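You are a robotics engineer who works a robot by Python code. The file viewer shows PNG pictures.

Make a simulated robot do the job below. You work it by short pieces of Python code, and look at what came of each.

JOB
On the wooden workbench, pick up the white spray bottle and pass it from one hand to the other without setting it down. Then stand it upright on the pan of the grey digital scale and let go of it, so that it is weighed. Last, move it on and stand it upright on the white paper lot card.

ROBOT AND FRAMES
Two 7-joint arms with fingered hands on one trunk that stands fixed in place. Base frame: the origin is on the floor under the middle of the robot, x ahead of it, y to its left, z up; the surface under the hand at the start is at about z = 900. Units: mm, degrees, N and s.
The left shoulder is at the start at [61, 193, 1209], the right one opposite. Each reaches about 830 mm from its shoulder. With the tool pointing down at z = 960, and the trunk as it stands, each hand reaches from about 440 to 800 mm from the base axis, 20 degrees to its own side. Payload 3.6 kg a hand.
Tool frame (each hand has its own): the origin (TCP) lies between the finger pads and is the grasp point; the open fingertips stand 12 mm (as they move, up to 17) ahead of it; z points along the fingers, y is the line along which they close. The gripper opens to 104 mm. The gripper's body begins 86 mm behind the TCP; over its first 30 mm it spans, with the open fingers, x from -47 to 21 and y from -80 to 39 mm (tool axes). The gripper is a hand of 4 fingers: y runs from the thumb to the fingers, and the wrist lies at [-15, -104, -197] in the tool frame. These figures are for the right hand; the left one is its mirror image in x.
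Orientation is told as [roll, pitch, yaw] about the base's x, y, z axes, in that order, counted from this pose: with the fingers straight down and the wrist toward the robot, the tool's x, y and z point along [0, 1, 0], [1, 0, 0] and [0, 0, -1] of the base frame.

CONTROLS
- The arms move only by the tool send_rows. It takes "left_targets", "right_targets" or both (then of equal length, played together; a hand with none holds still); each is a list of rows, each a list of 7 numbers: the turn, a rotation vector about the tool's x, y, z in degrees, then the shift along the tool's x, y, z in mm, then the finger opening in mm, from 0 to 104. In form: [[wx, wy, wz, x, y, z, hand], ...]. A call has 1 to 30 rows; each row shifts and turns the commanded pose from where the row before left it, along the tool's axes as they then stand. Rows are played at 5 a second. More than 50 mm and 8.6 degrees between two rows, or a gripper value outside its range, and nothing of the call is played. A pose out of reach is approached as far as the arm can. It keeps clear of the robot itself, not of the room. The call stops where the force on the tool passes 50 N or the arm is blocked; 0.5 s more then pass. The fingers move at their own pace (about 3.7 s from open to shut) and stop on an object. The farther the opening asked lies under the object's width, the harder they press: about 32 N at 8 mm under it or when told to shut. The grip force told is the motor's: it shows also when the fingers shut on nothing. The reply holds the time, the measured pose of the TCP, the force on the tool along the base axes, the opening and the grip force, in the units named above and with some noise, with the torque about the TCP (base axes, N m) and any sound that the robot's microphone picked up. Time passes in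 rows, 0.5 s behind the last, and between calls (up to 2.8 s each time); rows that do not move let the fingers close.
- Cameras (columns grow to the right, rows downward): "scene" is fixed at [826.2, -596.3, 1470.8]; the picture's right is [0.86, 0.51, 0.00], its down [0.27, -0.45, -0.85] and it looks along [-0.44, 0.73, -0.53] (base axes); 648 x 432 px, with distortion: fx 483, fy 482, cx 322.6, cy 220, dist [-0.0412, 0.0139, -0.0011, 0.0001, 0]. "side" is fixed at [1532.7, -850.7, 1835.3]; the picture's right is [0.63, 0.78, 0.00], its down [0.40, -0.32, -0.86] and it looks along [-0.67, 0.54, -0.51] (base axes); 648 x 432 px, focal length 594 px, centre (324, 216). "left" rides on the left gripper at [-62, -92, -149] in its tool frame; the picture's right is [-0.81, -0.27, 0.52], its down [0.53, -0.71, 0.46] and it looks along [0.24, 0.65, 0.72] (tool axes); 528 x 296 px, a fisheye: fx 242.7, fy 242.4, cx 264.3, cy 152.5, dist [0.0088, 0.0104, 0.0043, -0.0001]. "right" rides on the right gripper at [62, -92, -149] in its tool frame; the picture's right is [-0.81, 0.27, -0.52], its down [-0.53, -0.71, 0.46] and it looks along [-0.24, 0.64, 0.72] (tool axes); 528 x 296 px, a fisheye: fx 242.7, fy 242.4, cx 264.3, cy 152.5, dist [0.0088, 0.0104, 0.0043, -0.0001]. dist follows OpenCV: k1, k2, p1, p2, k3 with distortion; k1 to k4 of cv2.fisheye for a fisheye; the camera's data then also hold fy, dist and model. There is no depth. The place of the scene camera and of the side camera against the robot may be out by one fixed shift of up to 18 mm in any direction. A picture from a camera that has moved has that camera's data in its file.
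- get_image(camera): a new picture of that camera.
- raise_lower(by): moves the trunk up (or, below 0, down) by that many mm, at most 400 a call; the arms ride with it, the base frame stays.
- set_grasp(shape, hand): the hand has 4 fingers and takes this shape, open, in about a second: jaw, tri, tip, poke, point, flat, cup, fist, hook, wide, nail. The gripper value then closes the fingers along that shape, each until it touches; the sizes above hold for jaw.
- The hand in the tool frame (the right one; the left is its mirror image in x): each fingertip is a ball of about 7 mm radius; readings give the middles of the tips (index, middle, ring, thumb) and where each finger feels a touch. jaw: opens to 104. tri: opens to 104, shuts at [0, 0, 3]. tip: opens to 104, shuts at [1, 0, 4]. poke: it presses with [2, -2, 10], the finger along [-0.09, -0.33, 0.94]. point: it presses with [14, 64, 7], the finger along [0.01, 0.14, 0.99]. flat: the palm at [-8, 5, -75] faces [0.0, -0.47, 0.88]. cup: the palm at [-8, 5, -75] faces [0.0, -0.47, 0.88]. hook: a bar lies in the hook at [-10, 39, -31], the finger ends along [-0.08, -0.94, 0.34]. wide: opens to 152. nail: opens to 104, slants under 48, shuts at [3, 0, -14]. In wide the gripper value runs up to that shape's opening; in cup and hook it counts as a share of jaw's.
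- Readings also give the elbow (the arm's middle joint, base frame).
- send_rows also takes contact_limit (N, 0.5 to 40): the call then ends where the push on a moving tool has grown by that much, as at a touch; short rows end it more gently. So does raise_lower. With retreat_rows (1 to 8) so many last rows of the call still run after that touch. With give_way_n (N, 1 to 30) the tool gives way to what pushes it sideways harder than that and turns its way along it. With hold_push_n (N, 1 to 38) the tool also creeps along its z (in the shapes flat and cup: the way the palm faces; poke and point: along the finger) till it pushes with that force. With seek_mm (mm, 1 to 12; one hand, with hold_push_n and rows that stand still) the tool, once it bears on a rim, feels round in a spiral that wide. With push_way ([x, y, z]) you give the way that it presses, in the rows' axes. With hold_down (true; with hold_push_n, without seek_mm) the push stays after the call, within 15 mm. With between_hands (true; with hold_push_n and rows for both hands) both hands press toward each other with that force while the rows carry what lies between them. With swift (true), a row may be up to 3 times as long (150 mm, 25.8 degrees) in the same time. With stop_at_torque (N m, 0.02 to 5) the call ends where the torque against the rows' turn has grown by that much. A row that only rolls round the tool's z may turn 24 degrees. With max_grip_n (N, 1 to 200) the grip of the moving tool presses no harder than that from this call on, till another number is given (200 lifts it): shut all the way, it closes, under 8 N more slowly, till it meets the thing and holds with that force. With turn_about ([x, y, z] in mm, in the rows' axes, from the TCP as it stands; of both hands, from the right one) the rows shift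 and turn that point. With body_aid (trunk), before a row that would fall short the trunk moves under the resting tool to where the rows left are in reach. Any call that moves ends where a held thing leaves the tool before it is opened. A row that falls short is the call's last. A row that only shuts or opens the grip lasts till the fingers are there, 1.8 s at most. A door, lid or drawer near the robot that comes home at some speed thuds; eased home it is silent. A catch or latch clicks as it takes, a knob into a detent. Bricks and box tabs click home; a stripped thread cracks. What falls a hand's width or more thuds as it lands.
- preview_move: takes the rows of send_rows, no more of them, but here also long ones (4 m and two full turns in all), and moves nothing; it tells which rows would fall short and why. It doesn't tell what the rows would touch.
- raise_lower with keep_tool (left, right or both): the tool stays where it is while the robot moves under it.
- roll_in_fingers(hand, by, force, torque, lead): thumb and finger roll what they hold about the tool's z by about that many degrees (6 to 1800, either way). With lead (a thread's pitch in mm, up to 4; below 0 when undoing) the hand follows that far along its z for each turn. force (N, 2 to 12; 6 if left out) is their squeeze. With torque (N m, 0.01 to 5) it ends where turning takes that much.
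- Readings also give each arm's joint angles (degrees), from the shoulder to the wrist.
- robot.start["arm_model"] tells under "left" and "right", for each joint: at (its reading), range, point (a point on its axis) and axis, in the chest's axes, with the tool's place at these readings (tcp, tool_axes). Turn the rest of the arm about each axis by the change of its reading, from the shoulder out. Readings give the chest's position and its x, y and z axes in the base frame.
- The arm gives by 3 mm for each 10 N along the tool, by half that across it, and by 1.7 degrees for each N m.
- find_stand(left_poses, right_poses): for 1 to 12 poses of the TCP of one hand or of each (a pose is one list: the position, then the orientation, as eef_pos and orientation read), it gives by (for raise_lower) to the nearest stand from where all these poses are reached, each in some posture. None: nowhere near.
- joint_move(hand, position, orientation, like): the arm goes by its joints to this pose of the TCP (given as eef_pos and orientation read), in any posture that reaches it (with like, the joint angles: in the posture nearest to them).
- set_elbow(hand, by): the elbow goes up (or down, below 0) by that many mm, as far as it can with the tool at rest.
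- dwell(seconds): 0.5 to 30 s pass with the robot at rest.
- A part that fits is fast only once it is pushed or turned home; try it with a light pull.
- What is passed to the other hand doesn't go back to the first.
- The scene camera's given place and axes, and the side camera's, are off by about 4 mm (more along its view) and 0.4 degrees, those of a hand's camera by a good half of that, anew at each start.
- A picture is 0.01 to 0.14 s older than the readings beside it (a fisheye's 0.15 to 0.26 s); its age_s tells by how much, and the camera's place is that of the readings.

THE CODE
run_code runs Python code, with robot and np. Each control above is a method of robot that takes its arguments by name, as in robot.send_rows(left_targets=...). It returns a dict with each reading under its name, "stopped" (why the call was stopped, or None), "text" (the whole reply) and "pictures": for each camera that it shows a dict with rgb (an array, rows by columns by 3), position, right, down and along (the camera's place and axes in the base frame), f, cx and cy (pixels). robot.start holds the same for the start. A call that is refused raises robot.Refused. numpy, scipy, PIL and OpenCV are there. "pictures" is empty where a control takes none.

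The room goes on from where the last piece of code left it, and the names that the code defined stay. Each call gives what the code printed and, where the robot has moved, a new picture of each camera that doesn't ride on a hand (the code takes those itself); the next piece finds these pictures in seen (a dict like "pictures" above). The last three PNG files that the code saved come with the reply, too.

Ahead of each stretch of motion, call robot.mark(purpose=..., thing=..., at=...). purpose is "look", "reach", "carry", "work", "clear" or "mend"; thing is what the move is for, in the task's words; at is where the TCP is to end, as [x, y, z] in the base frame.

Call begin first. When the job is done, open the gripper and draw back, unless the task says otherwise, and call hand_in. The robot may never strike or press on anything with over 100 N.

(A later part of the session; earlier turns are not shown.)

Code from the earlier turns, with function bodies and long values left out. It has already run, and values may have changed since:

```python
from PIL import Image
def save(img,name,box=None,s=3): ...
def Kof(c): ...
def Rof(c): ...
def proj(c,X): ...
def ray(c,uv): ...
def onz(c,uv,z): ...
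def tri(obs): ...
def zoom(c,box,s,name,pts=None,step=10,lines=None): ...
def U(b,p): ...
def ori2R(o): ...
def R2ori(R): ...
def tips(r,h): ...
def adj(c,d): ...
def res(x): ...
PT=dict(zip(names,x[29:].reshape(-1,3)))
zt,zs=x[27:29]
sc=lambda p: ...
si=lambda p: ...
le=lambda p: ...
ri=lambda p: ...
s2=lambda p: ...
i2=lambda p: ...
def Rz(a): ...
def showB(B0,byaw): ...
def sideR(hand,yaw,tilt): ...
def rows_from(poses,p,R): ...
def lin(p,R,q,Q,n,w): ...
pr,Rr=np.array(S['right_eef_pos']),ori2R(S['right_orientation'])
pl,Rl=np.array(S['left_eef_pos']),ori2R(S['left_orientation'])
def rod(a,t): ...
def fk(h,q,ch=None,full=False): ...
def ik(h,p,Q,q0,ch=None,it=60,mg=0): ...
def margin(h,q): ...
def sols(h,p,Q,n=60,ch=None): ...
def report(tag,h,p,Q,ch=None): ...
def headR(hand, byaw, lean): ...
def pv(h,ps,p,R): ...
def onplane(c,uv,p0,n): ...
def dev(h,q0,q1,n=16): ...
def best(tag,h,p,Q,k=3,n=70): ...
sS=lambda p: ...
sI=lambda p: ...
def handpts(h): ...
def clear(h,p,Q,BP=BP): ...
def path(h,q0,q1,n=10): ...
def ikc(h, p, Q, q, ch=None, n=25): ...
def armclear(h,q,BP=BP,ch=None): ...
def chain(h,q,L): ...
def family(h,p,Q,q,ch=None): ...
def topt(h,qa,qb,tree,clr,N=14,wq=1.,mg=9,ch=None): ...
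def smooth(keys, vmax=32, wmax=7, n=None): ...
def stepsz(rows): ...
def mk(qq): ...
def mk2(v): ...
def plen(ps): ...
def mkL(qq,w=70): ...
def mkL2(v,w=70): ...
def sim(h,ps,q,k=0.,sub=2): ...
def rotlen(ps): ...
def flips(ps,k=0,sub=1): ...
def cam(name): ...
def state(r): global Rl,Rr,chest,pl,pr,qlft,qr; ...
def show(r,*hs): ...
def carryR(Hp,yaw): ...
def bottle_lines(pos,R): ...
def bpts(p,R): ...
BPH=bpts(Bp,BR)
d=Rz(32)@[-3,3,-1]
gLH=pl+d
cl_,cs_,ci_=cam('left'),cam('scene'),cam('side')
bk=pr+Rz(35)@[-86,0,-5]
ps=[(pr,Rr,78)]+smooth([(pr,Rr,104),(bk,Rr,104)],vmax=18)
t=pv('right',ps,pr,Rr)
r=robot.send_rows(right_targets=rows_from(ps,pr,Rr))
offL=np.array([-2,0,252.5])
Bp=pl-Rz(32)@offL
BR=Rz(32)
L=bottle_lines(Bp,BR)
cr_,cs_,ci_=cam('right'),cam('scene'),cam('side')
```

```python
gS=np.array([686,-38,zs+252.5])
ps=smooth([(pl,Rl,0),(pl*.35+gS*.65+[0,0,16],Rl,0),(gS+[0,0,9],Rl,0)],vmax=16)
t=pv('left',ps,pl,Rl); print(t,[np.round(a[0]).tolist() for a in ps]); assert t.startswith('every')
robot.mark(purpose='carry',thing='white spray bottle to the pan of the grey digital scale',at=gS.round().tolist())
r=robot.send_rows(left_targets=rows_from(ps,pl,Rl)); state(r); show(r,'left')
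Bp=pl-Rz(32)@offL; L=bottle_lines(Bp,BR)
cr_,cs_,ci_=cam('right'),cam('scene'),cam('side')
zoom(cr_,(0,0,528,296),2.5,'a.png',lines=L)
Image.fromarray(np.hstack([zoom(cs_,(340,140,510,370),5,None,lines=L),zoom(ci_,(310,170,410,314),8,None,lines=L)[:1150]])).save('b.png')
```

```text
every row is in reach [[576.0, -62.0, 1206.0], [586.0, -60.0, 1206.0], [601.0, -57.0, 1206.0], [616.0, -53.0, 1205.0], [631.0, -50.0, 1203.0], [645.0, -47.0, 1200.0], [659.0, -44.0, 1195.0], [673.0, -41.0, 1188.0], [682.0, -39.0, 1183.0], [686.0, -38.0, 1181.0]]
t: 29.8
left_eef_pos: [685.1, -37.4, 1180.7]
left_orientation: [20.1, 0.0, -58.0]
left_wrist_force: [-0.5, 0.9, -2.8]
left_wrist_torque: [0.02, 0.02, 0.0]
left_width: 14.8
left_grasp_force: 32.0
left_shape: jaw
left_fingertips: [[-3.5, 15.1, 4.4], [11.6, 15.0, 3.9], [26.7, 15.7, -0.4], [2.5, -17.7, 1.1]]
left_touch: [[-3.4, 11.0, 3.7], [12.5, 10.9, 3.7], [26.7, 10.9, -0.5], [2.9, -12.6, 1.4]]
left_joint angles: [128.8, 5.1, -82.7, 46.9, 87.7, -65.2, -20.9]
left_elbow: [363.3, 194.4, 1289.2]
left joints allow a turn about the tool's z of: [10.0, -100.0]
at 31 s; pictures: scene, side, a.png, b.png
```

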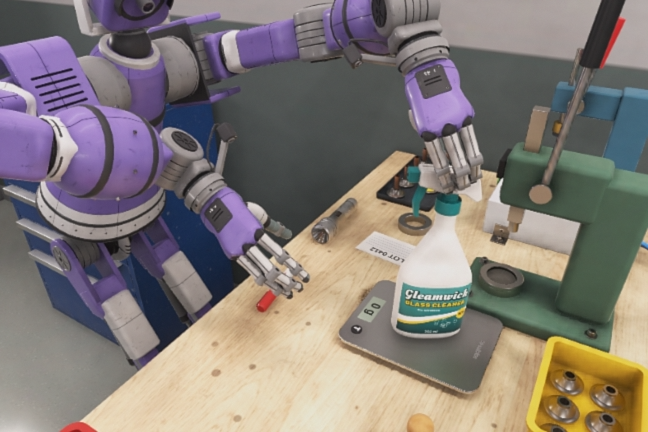

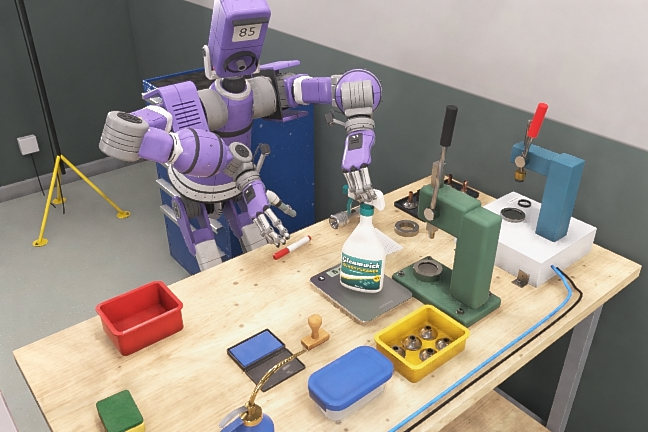

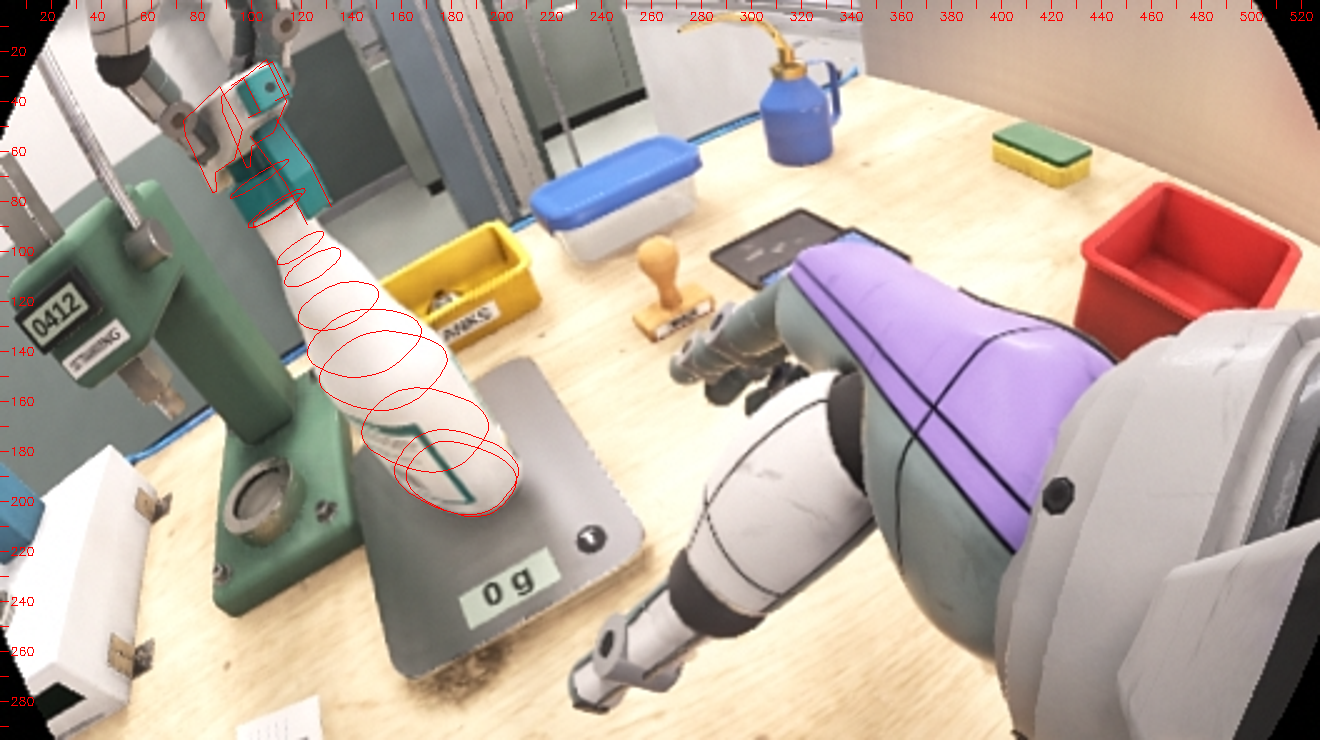

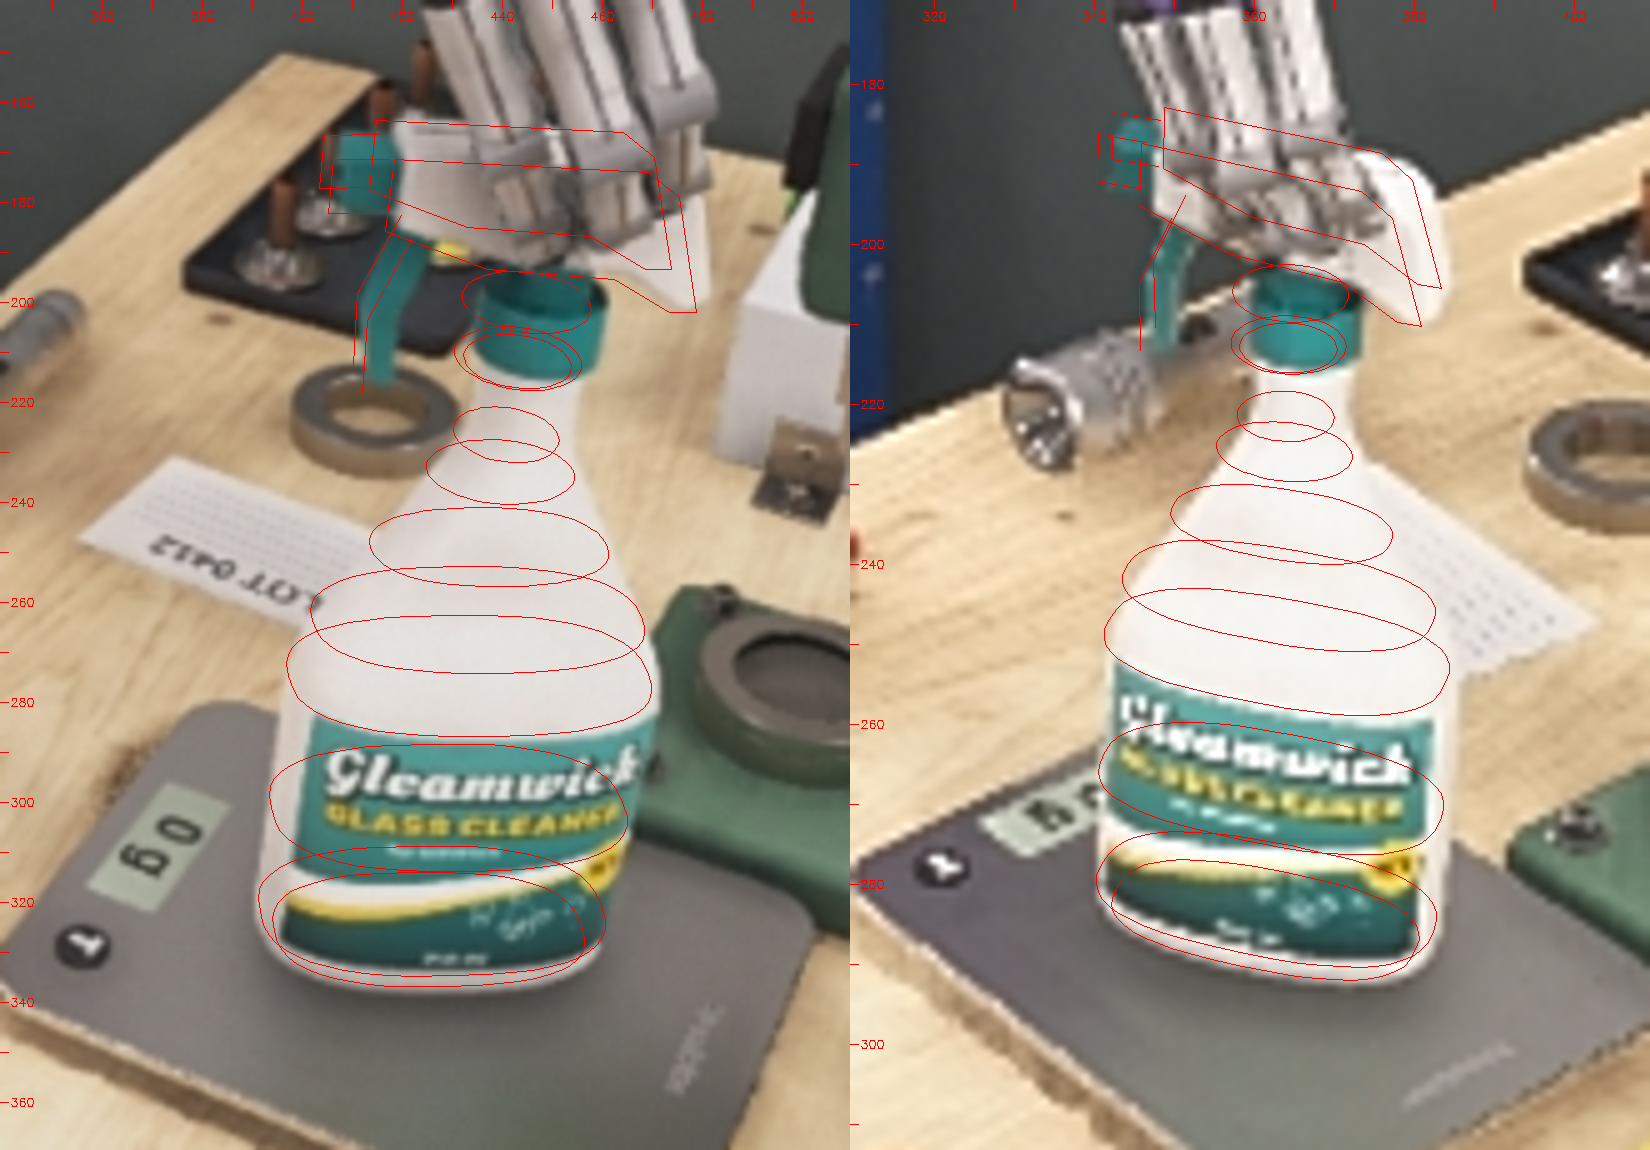

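```python
robot.mark(purpose='carry',thing='white spray bottle onto the pan of the grey digital scale',at=gS.round().tolist())
ps=[(pl+[0,0,-d],Rl,0) for d in (2.5,5,7,8.5,10,11.5,13)]
r=robot.send_rows(left_targets=rows_from(ps,pl,Rl),contact_limit=4); state(r); show(r,'left'); print(r['stopped'])
zoom(cam('right'),(60,0,280,290),4,'a.png');
```

```text
t: 32.8
left_eef_pos: [685.2, -39.2, 1172.0]
left_orientation: [20.3, 0.0, -58.0]
left_wrist_force: [-0.6, -0.4, 0.3]
left_wrist_torque: [0.04, -0.04, -0.01]
left_width: 14.8
left_grasp_force: 31.8
left_shape: jaw
left_fingertips: [[-3.5, 15.1, 4.4], [11.6, 15.0, 3.9], [27.8, 15.4, 0.0], [1.0, -17.1, 1.5]]
left_touch: [[-3.6, 10.6, 4.4], [12.1, 11.0, 4.0], [27.4, 10.4, -0.1], [2.1, -12.6, 1.3]]
left_joint angles: [127.8, 5.5, -83.0, 48.2, 86.7, -64.3, -19.9]
left_elbow: [365.8, 193.7, 1286.6]
left joints allow a turn about the tool's z of: [20.0, -100.0]
None
at 33 s; pictures: scene, side, a.png
```

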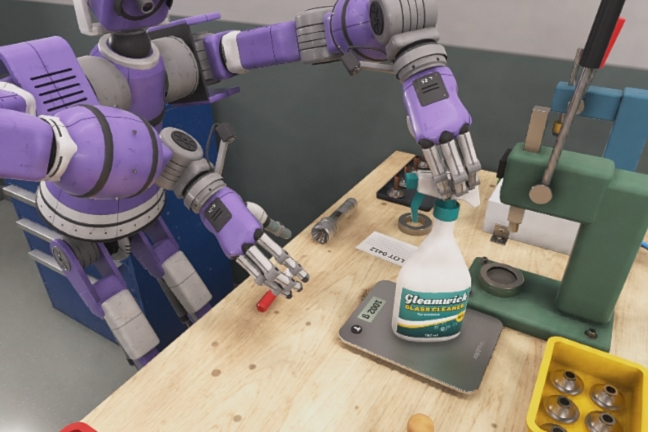

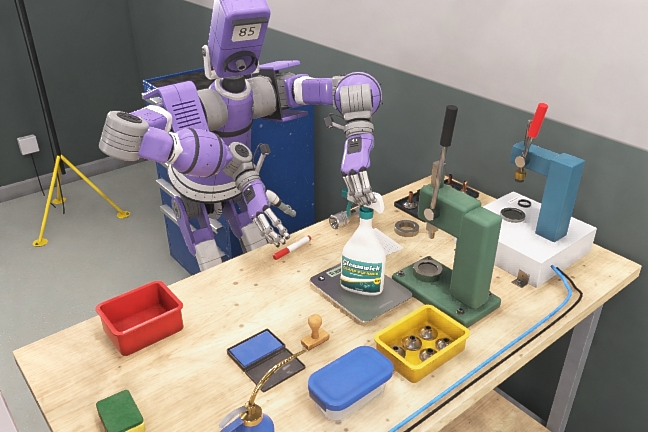

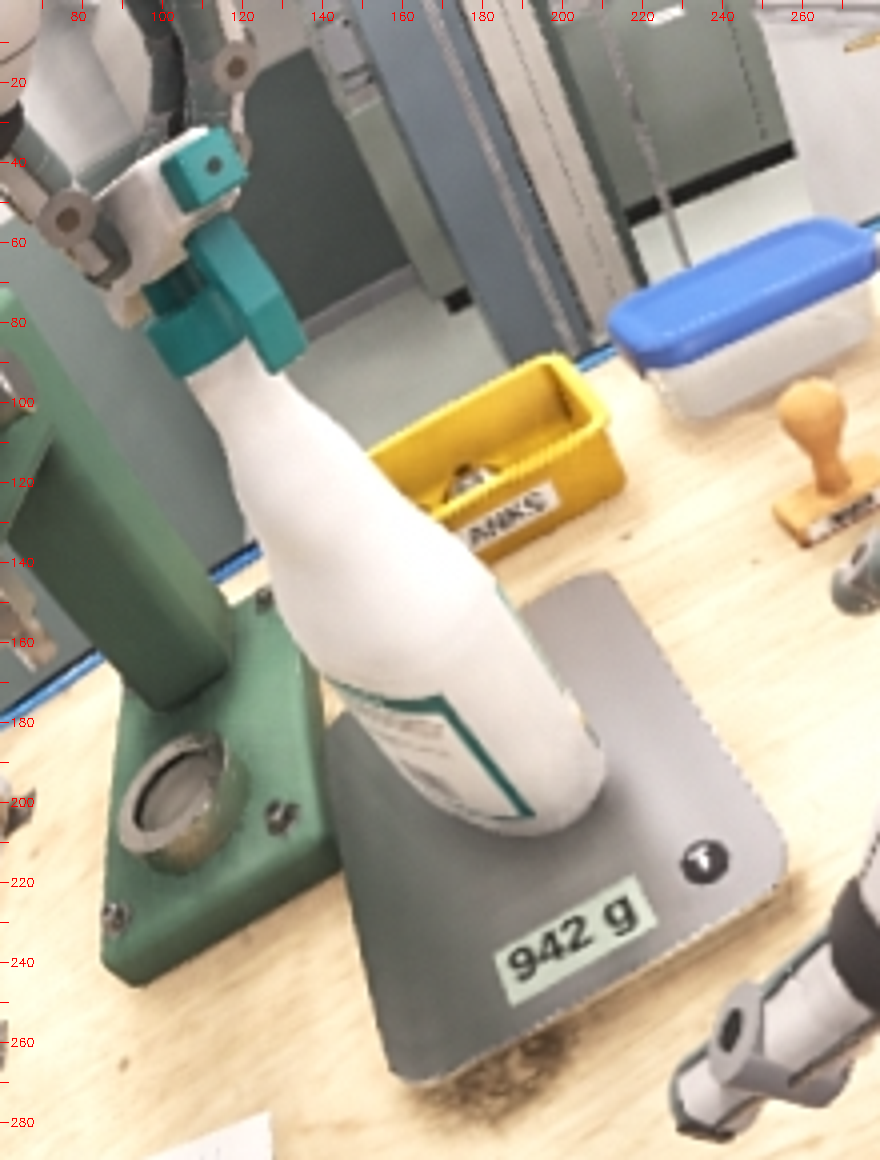

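```python
gS=pl.copy(); QS=Rl.copy(); up=pl-Rl[:,2]*55
ps=[(pl,Rl,46)]+smooth([(pl,Rl,60),(up,Rl,60)],vmax=18)
t=pv('left',ps,pl,Rl); print(t); assert t.startswith('every')
robot.mark(purpose='clear',thing='white spray bottle on the grey digital scale',at=up.round().tolist())
r=robot.send_rows(left_targets=rows_from(ps,pl,Rl))
a=zoom(cam('right'),(60,0,280,290),3,None)
r=robot.dwell(seconds=2); state(r); show(r,'left')
cr_,cl_,cs_=cam('right'),cam('left'),cam('scene')
Image.fromarray(np.hstack([a,zoom(cr_,(60,0,280,290),3,None)])).save('a.png')
Bp=gS-Rz(32)@offL; L=bottle_lines(Bp,BR)[11:]
Image.fromarray(np.hstack([zoom(cl_,(220,110,340,230),7,None,lines=L),zoom(cs_,(380,110,500,230),7,None,lines=L)])).save('b.png')
```

```text
every row is in reach
t: 40.7
left_eef_pos: [668.3, -48.1, 1224.2]
left_orientation: [20.2, 0.1, -58.0]
left_wrist_force: [-0.2, -0.1, 0.0]
left_mean force: [0.09, -0.01, 0.12]
left_wrist_torque: [0.01, -0.02, 0.01]
left_width: 58.2
left_grasp_force: 0.1
left_shape: jaw
left_fingertips: [[-5.6, 37.0, 4.4], [11.4, 36.5, 3.9], [27.7, 37.9, -0.3], [-0.3, -37.8, 3.2]]
left_joint angles: [132.5, 3.4, -80.2, 45.8, 87.7, -69.6, -19.8]
left_elbow: [359.2, 181.9, 1312.1]
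at 42 s; pictures: scene, side, a.png, b.png
```

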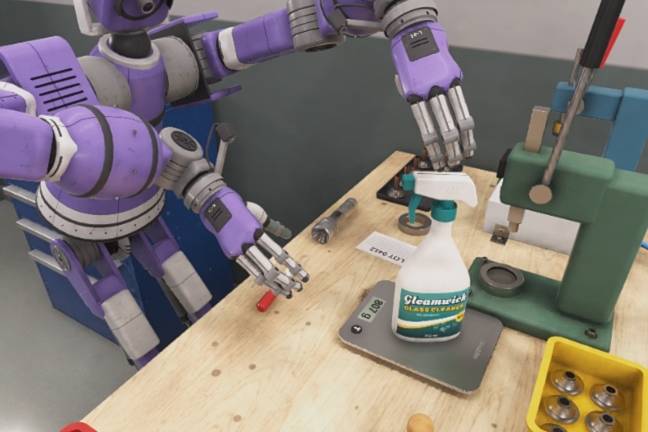

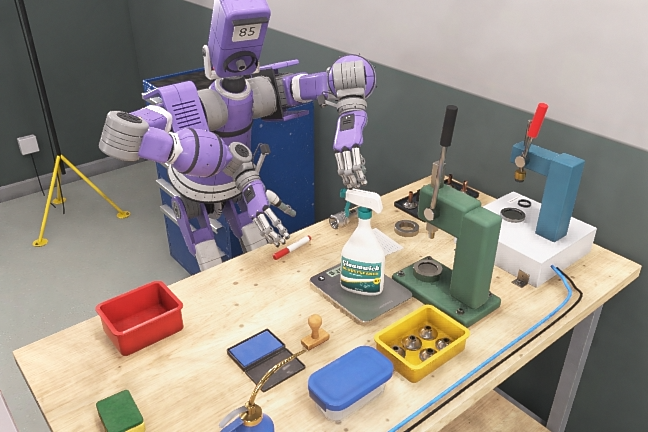

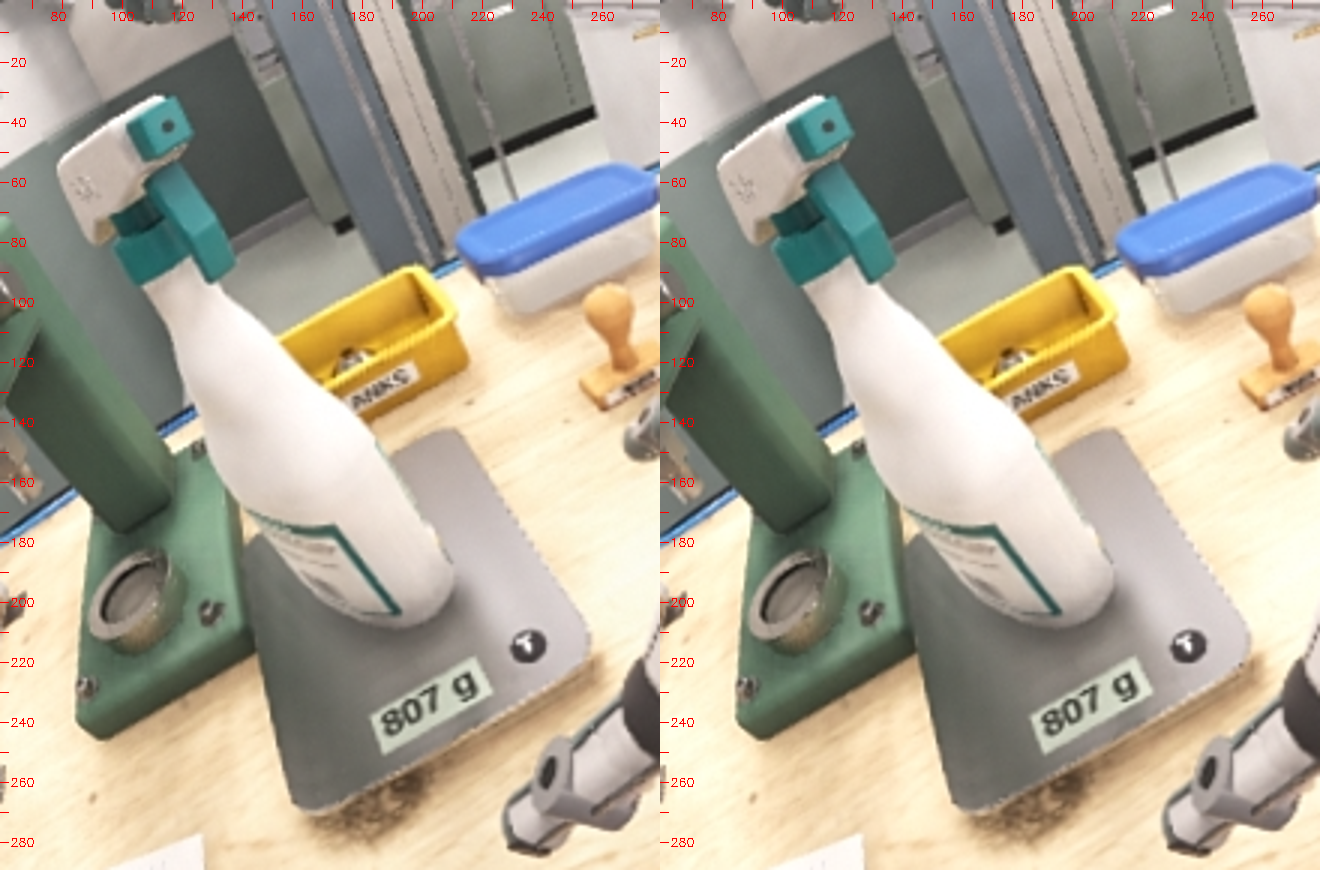

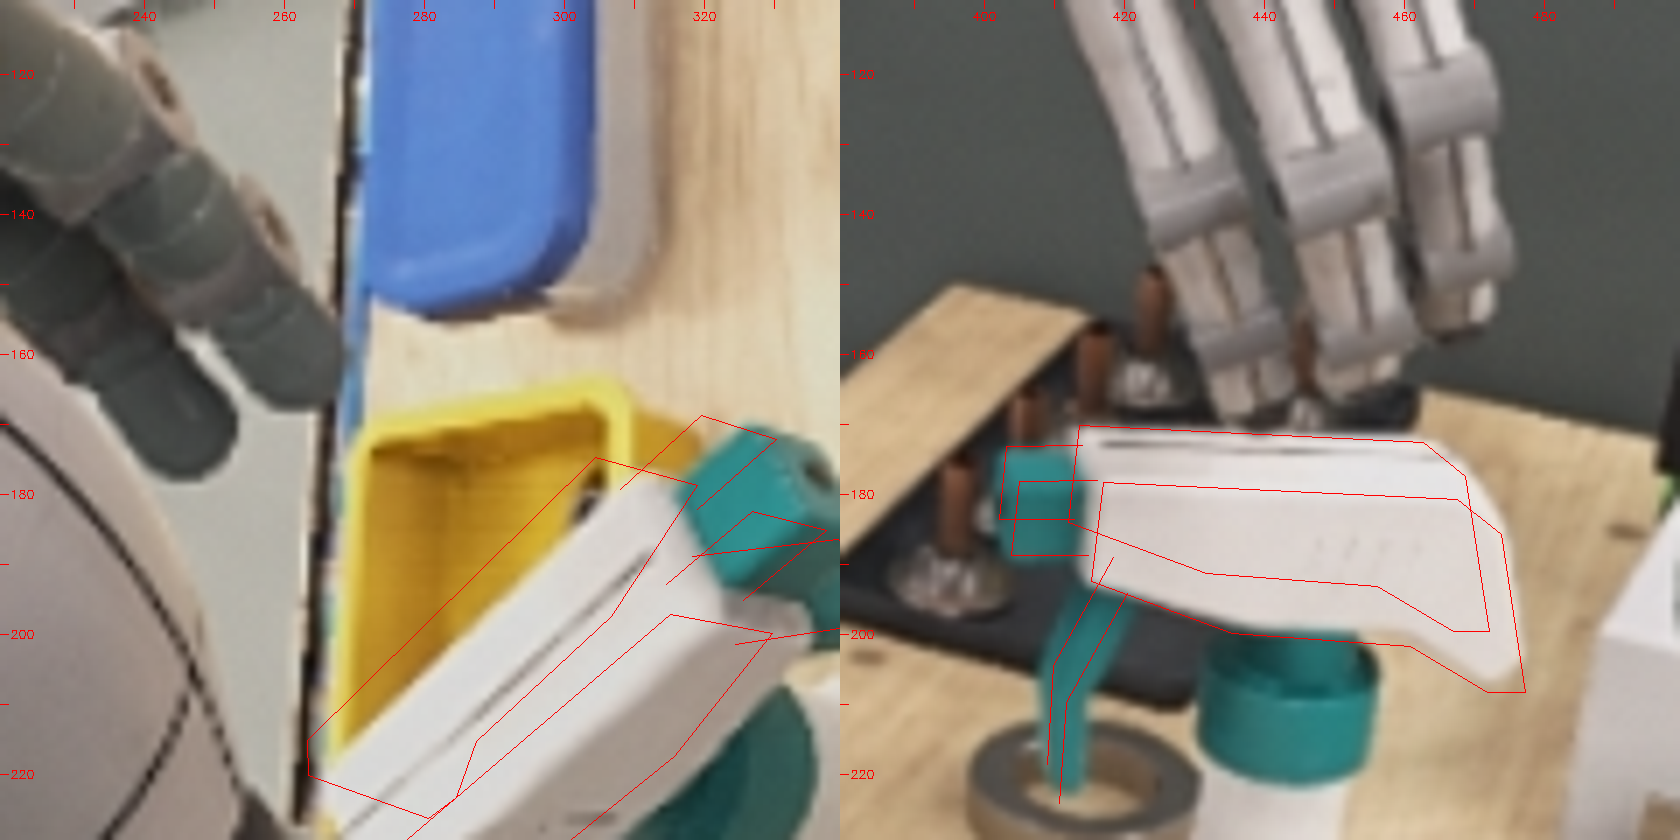

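```python
cl_raw=robot.get_image(camera='left')['pictures']['left']
Bp=gS-Rz(32)@offL+Rz(32)@[-1,2,-1]; L=bottle_lines(Bp,Rz(33))[9:]
Image.fromarray(np.hstack([zoom(cl_raw,(250,150,370,270),7,None,lines=L),zoom(cs_,(380,130,500,250),7,None,lines=L,pts=tips(r,'left'))])).save('b.png')
zoom(cr_,(60,0,160,100),8,'a.png',lines=L,pts=tips(r,'left'));
```

```text
at 44 s; pictures: b.png, a.png
```

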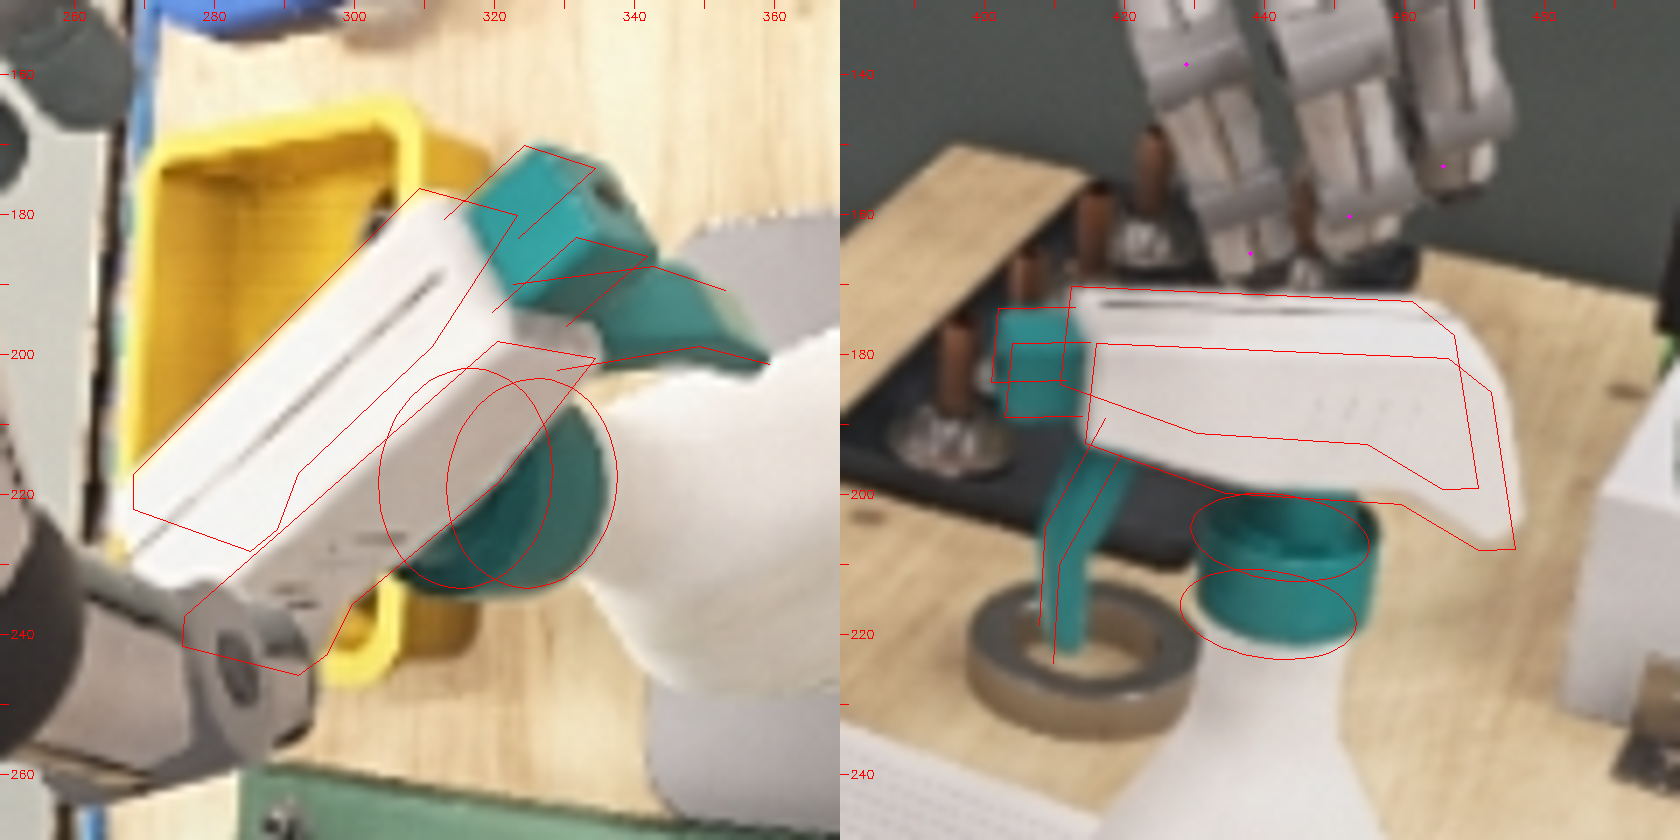

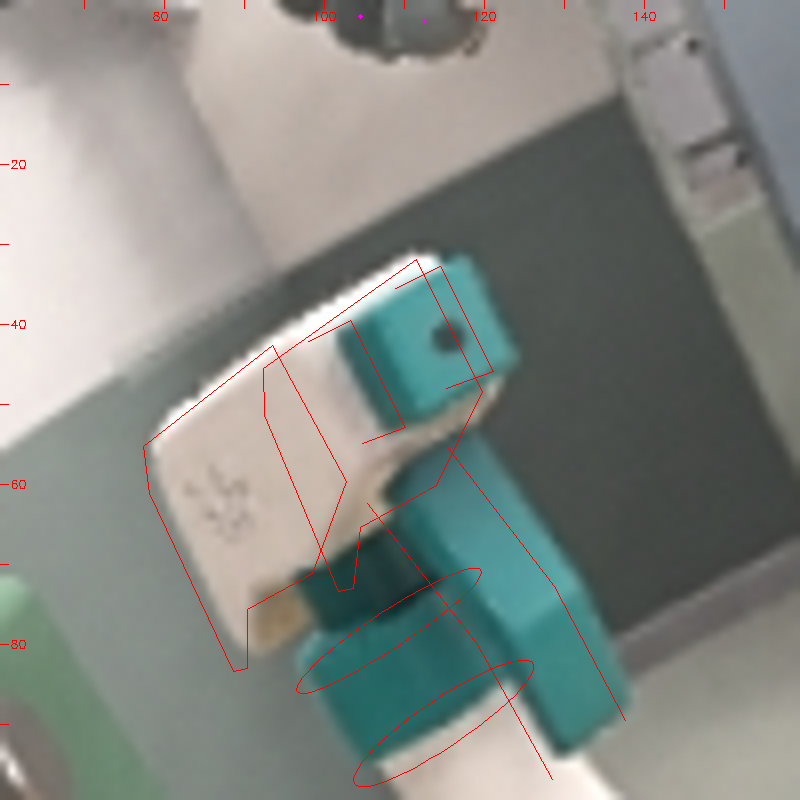

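```python
g2=gS+Rz(32)@[-1.5,1,0]
ps=smooth([(pl,Rl,56),(g2,Rl,52)],vmax=18)+[(g2,Rl,0)]*3
robot.mark(purpose='reach',thing='white spray bottle',at=g2.round().tolist())
r=robot.send_rows(left_targets=rows_from(ps,pl,Rl)); state(r); show(r,'left')
Image.fromarray(np.hstack([zoom(cam('right'),(60,0,280,290),3,None),zoom(cam('scene'),(380,110,500,255),6,None)])).save('a.png')
```

```text
t: 47.9
left_eef_pos: [684.3, -39.1, 1171.1]
left_orientation: [20.2, 0.1, -58.0]
left_wrist_force: [1.0, -0.7, 1.9]
left_mean force: [0.79, -0.12, 0.76]
left_wrist_torque: [0.05, -0.03, 0.02]
left_width: 13.5
left_grasp_force: 31.7
left_shape: jaw
left_fingertips: [[-8.2, 14.9, 2.9], [11.3, 14.0, 4.0], [28.1, 12.7, 0.0], [-3.3, -17.4, 4.0]]
left_touch: [[-10.5, 11.2, 4.3], [11.1, 10.5, 3.2], [26.6, 8.1, 0.3], [-1.0, -12.7, 3.5]]
left_joint angles: [128.0, 5.8, -83.4, 48.9, 86.9, -64.2, -19.4]
left_elbow: [364.5, 195.4, 1285.8]
left joints allow a turn about the tool's z of: [20.0, -100.0]
at 49 s; pictures: scene, side, a.png
```

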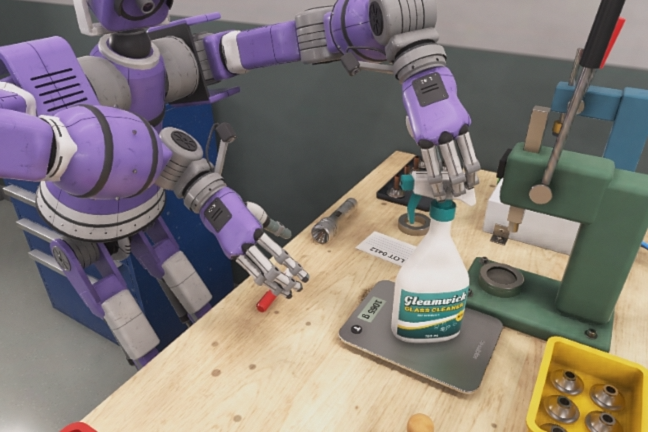

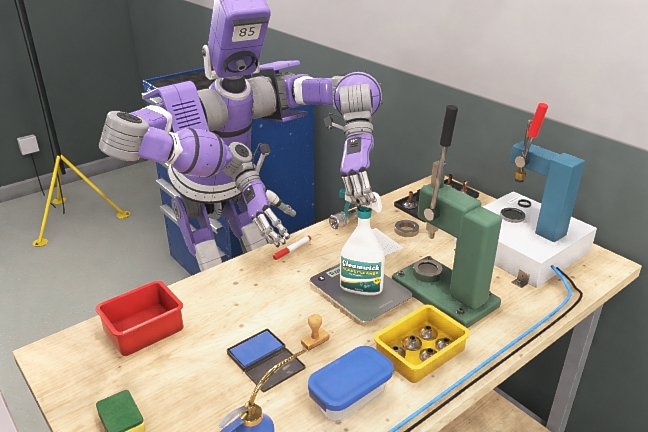

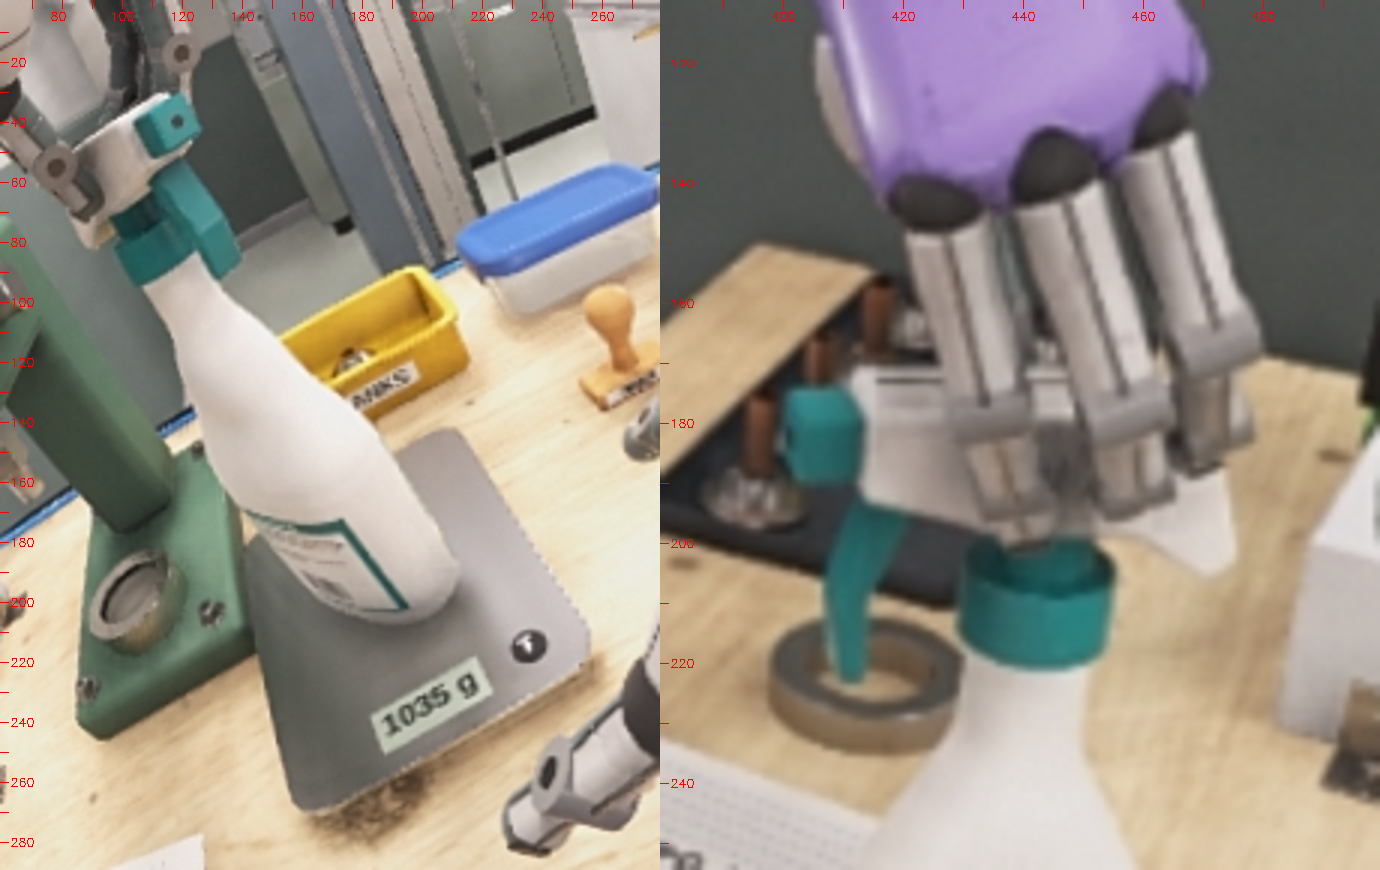

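```python
gC=np.array([545,160,1153.5]); hq=lambda a:Rz(a-32)@Rl
ps=smooth([(pl,Rl,0),(pl+[-3,3,24],hq(31.5),0),(np.array([650,5,1207.]),hq(23),0),(np.array([575,115,1198.]),hq(0),0),(gC+[3,-4,27],hq(-7),0),(gC+[0,0,10],hq(-8),0)],vmax=19,wmax=5)
t=pv('left',ps+[(gC,hq(-8),0),(gC+[-30,5,110],hq(-8),80)],pl,Rl); print(t,[np.round(a[0]).tolist() for a in ps]); assert t.startswith('every')
robot.mark(purpose='carry',thing='white spray bottle to the white paper lot card',at=gC.round().tolist())
r=robot.send_rows(left_targets=rows_from(ps,pl,Rl)); state(r); show(r,'left')
Bp=pl-Rz(-8)@offL; BR=Rz(-5); card=np.array([PT[k] for k in 'ABCDA']); L=bottle_lines(Bp,BR)[:3]+bottle_lines(Bp,BR)[11:]+[card]
cr_,cl_,cs_,ci_=cam('right'),cam('left'),cam('scene'),cam('side')
Image.fromarray(np.vstack([zoom(cr_,(0,0,528,296),2.5,None,lines=L),zoom(cl_,(0,0,528,296),2.5,None,lines=L)])).save('a.png')
Image.fromarray(np.hstack([zoom(cs_,(340,90,460,282),5,None,lines=L),zoom(ci_,(340,145,420,265),8,None,lines=L)])).save('b.png')
```

```text
every row is in reach [[684.0, -39.0, 1178.0], [682.0, -37.0, 1191.0], [677.0, -31.0, 1203.0], [667.0, -18.0, 1208.0], [656.0, -3.0, 1208.0], [645.0, 11.0, 1206.0], [635.0, 25.0, 1205.0], [626.0, 38.0, 1204.0], [618.0, 50.0, 1203.0], [610.0, 62.0, 1202.0], [601.0, 75.0, 1201.0], [593.0, 87.0, 1200.0], [584.0, 101.0, 1199.0], [575.0, 116.0, 1198.0], [564.0, 131.0, 1196.0], [555.0, 146.0, 1192.0], [548.0, 156.0, 1181.0], [546.0, 159.0, 1170.0], [545.0, 160.0, 1164.0]]
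t: 55.1
left_eef_pos: [544.9, 161.4, 1162.3]
left_orientation: [20.3, 0.1, -97.7]
left_wrist_force: [0.0, 0.1, -8.5]
left_wrist_torque: [0.05, 0.05, 0.01]
left_width: 13.6
left_grasp_force: 32.4
left_shape: jaw
left_fingertips: [[-4.8, 14.9, 4.1], [10.0, 14.5, 3.6], [27.1, 12.5, 0.4], [-1.5, -16.9, 2.5]]
left_touch: [[-4.9, 10.9, 4.0], [9.9, 10.0, 4.3], [27.4, 8.7, 1.1], [-0.2, -12.6, 2.6]]
left_joint angles: [116.8, 49.5, -67.1, 88.0, 112.9, -79.4, -62.7]
left_elbow: [283.7, 411.4, 1230.8]
left joints allow a turn about the tool's z of: [120.0, -210.0]
at 56 s; pictures: scene, side, a.png, b.png
```

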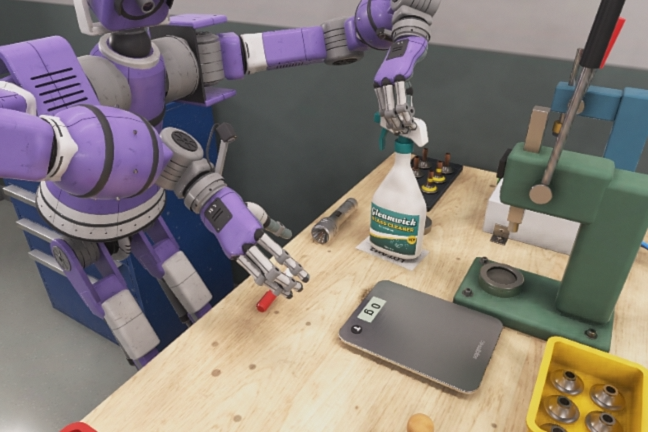

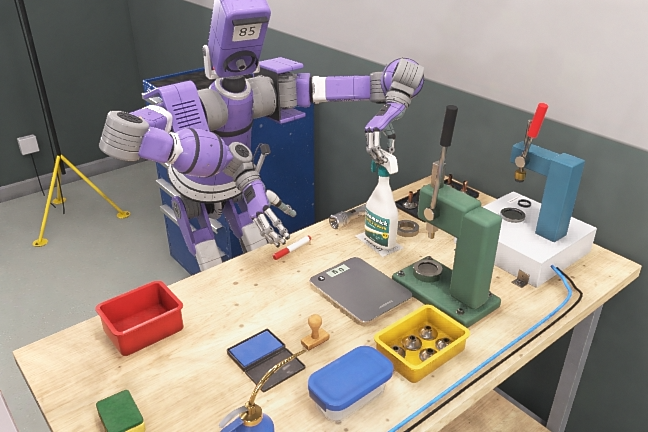

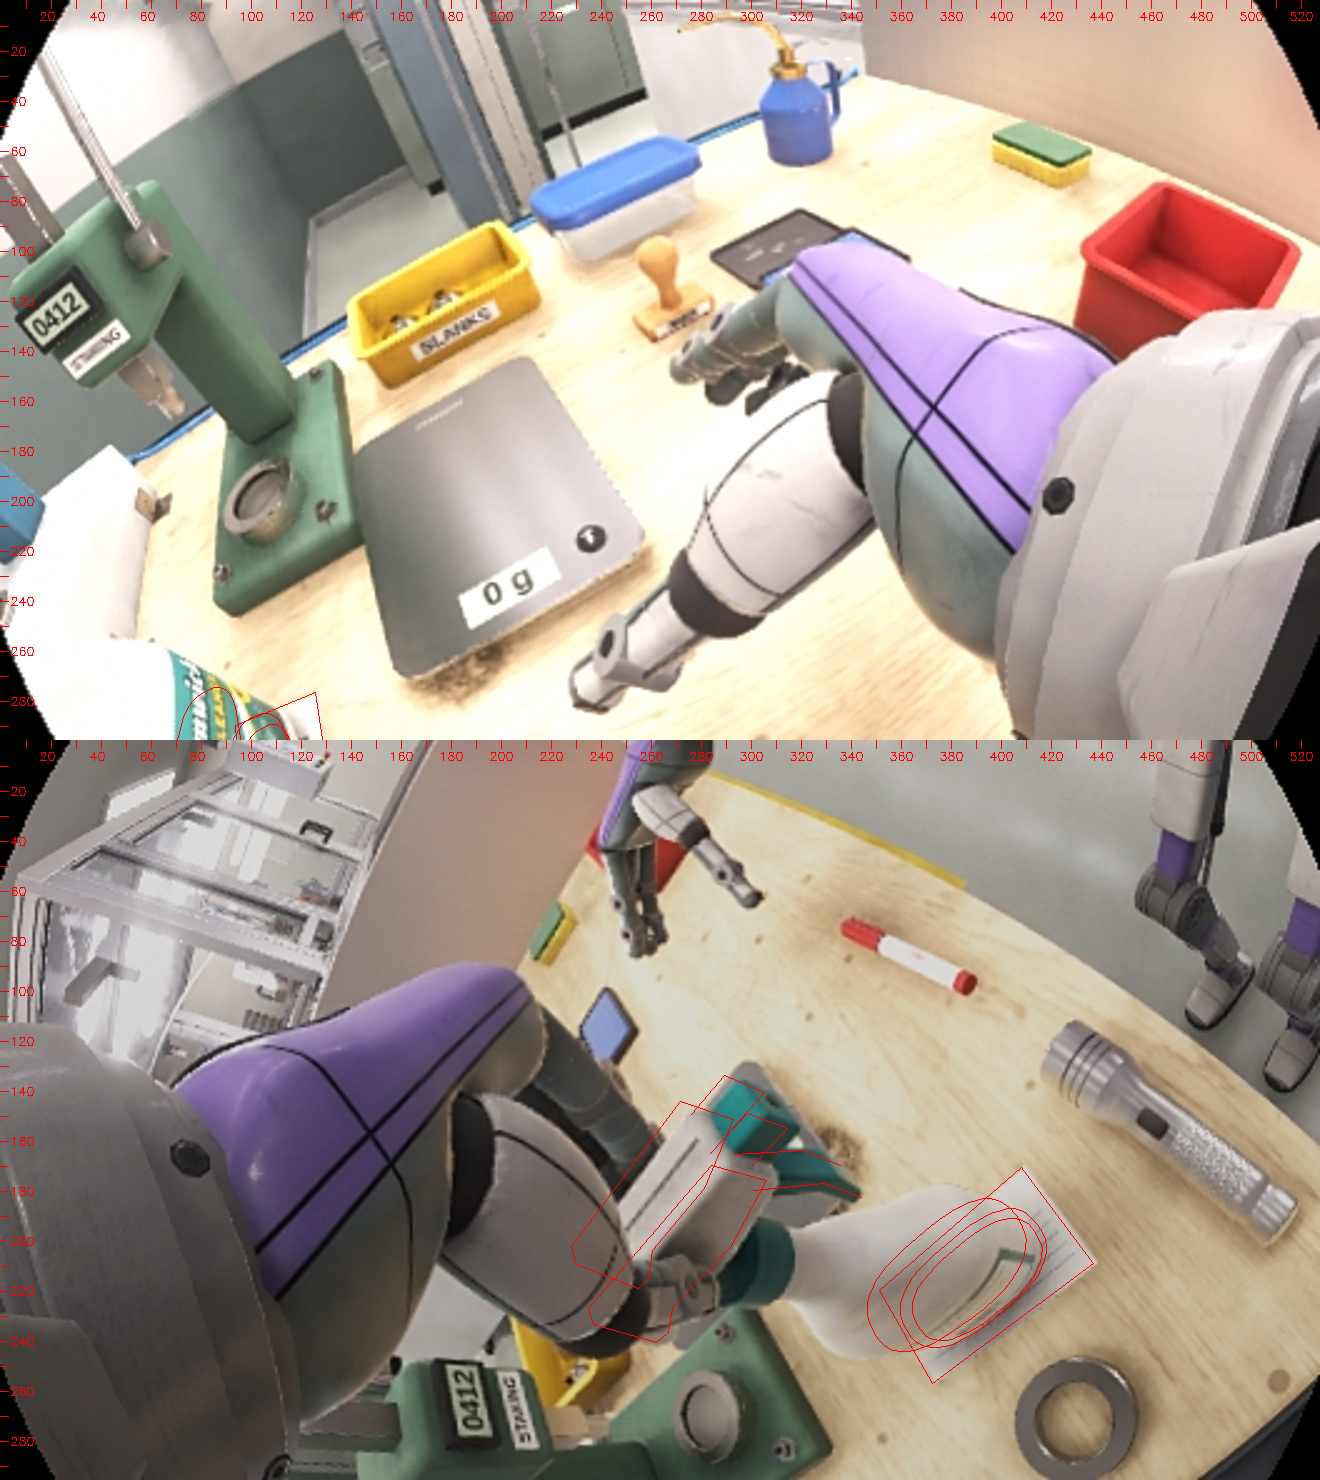

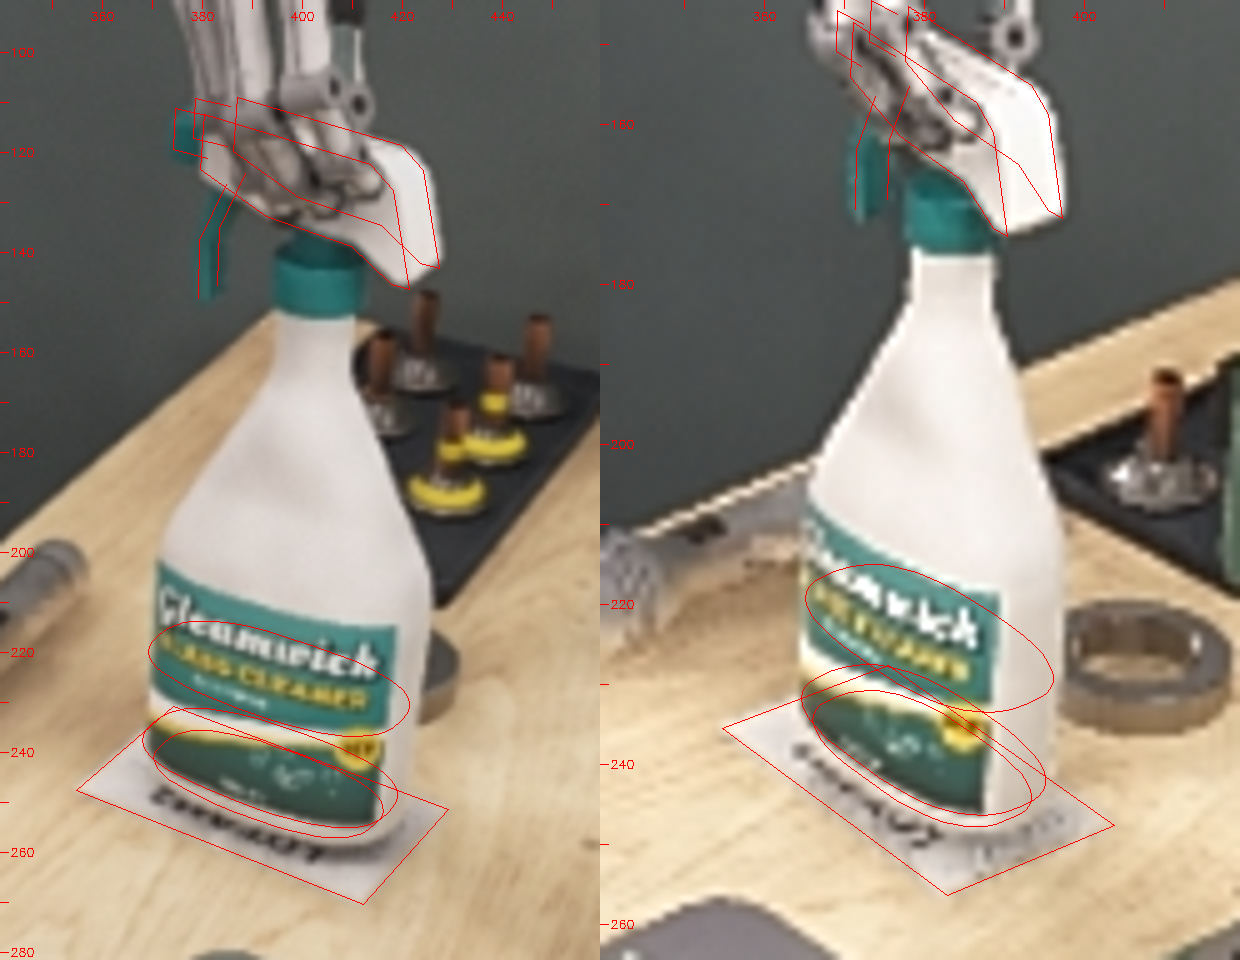

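```python
ps=[(pl+[-x,-y,-d],Rl,0) for x,y,d in ((2.5,.5,2),(5,1,4),(5,1,6),(5,1,7.5),(5,1,9),(5,1,10.5),(5,1,12),(5,1,13))]
robot.mark(purpose='carry',thing='white spray bottle onto the white paper lot card',at=[540,160,1153])
r=robot.send_rows(left_targets=rows_from(ps,pl,Rl),contact_limit=7); state(r); show(r,'left'); print(r['stopped'])
cs_,ci_=cam('scene'),cam('side')
Image.fromarray(np.hstack([zoom(cs_,(340,90,460,282),5,None),zoom(ci_,(340,145,420,265),8,None)])).save('b.png')
```

```text
t: 58.5
left_eef_pos: [539.3, 159.2, 1155.5]
left_orientation: [20.3, 0.1, -97.7]
left_wrist_force: [0.0, 0.7, -4.1]
left_wrist_torque: [-0.02, 0.03, -0.01]
left_width: 13.0
left_grasp_force: 32.1
left_shape: jaw
left_fingertips: [[-3.4, 15.2, 3.8], [11.6, 15.2, 3.9], [27.8, 13.9, -0.5], [1.4, -17.6, 3.2]]
left_touch: [[-4.8, 11.1, 5.1], [11.3, 10.0, 4.3], [28.6, 9.3, 0.0], [0.3, -12.7, 3.5]]
left_joint angles: [115.8, 50.5, -66.9, 90.0, 112.6, -78.6, -62.2]
left_elbow: [280.6, 417.8, 1226.2]
left joints allow a turn about the tool's z of: [120.0, -210.0]
stopped in row 7 (left hand): the force on the tool changed by as much as was asked; the commanded pose now lies on the row's line, as far along as the tool got
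stopped in row 7 (left hand): the force on the tool changed by as much as was asked; the commanded pose now lies on the row's line, as far along as the tool got
at 59 s; pictures: scene, side, b.png
```

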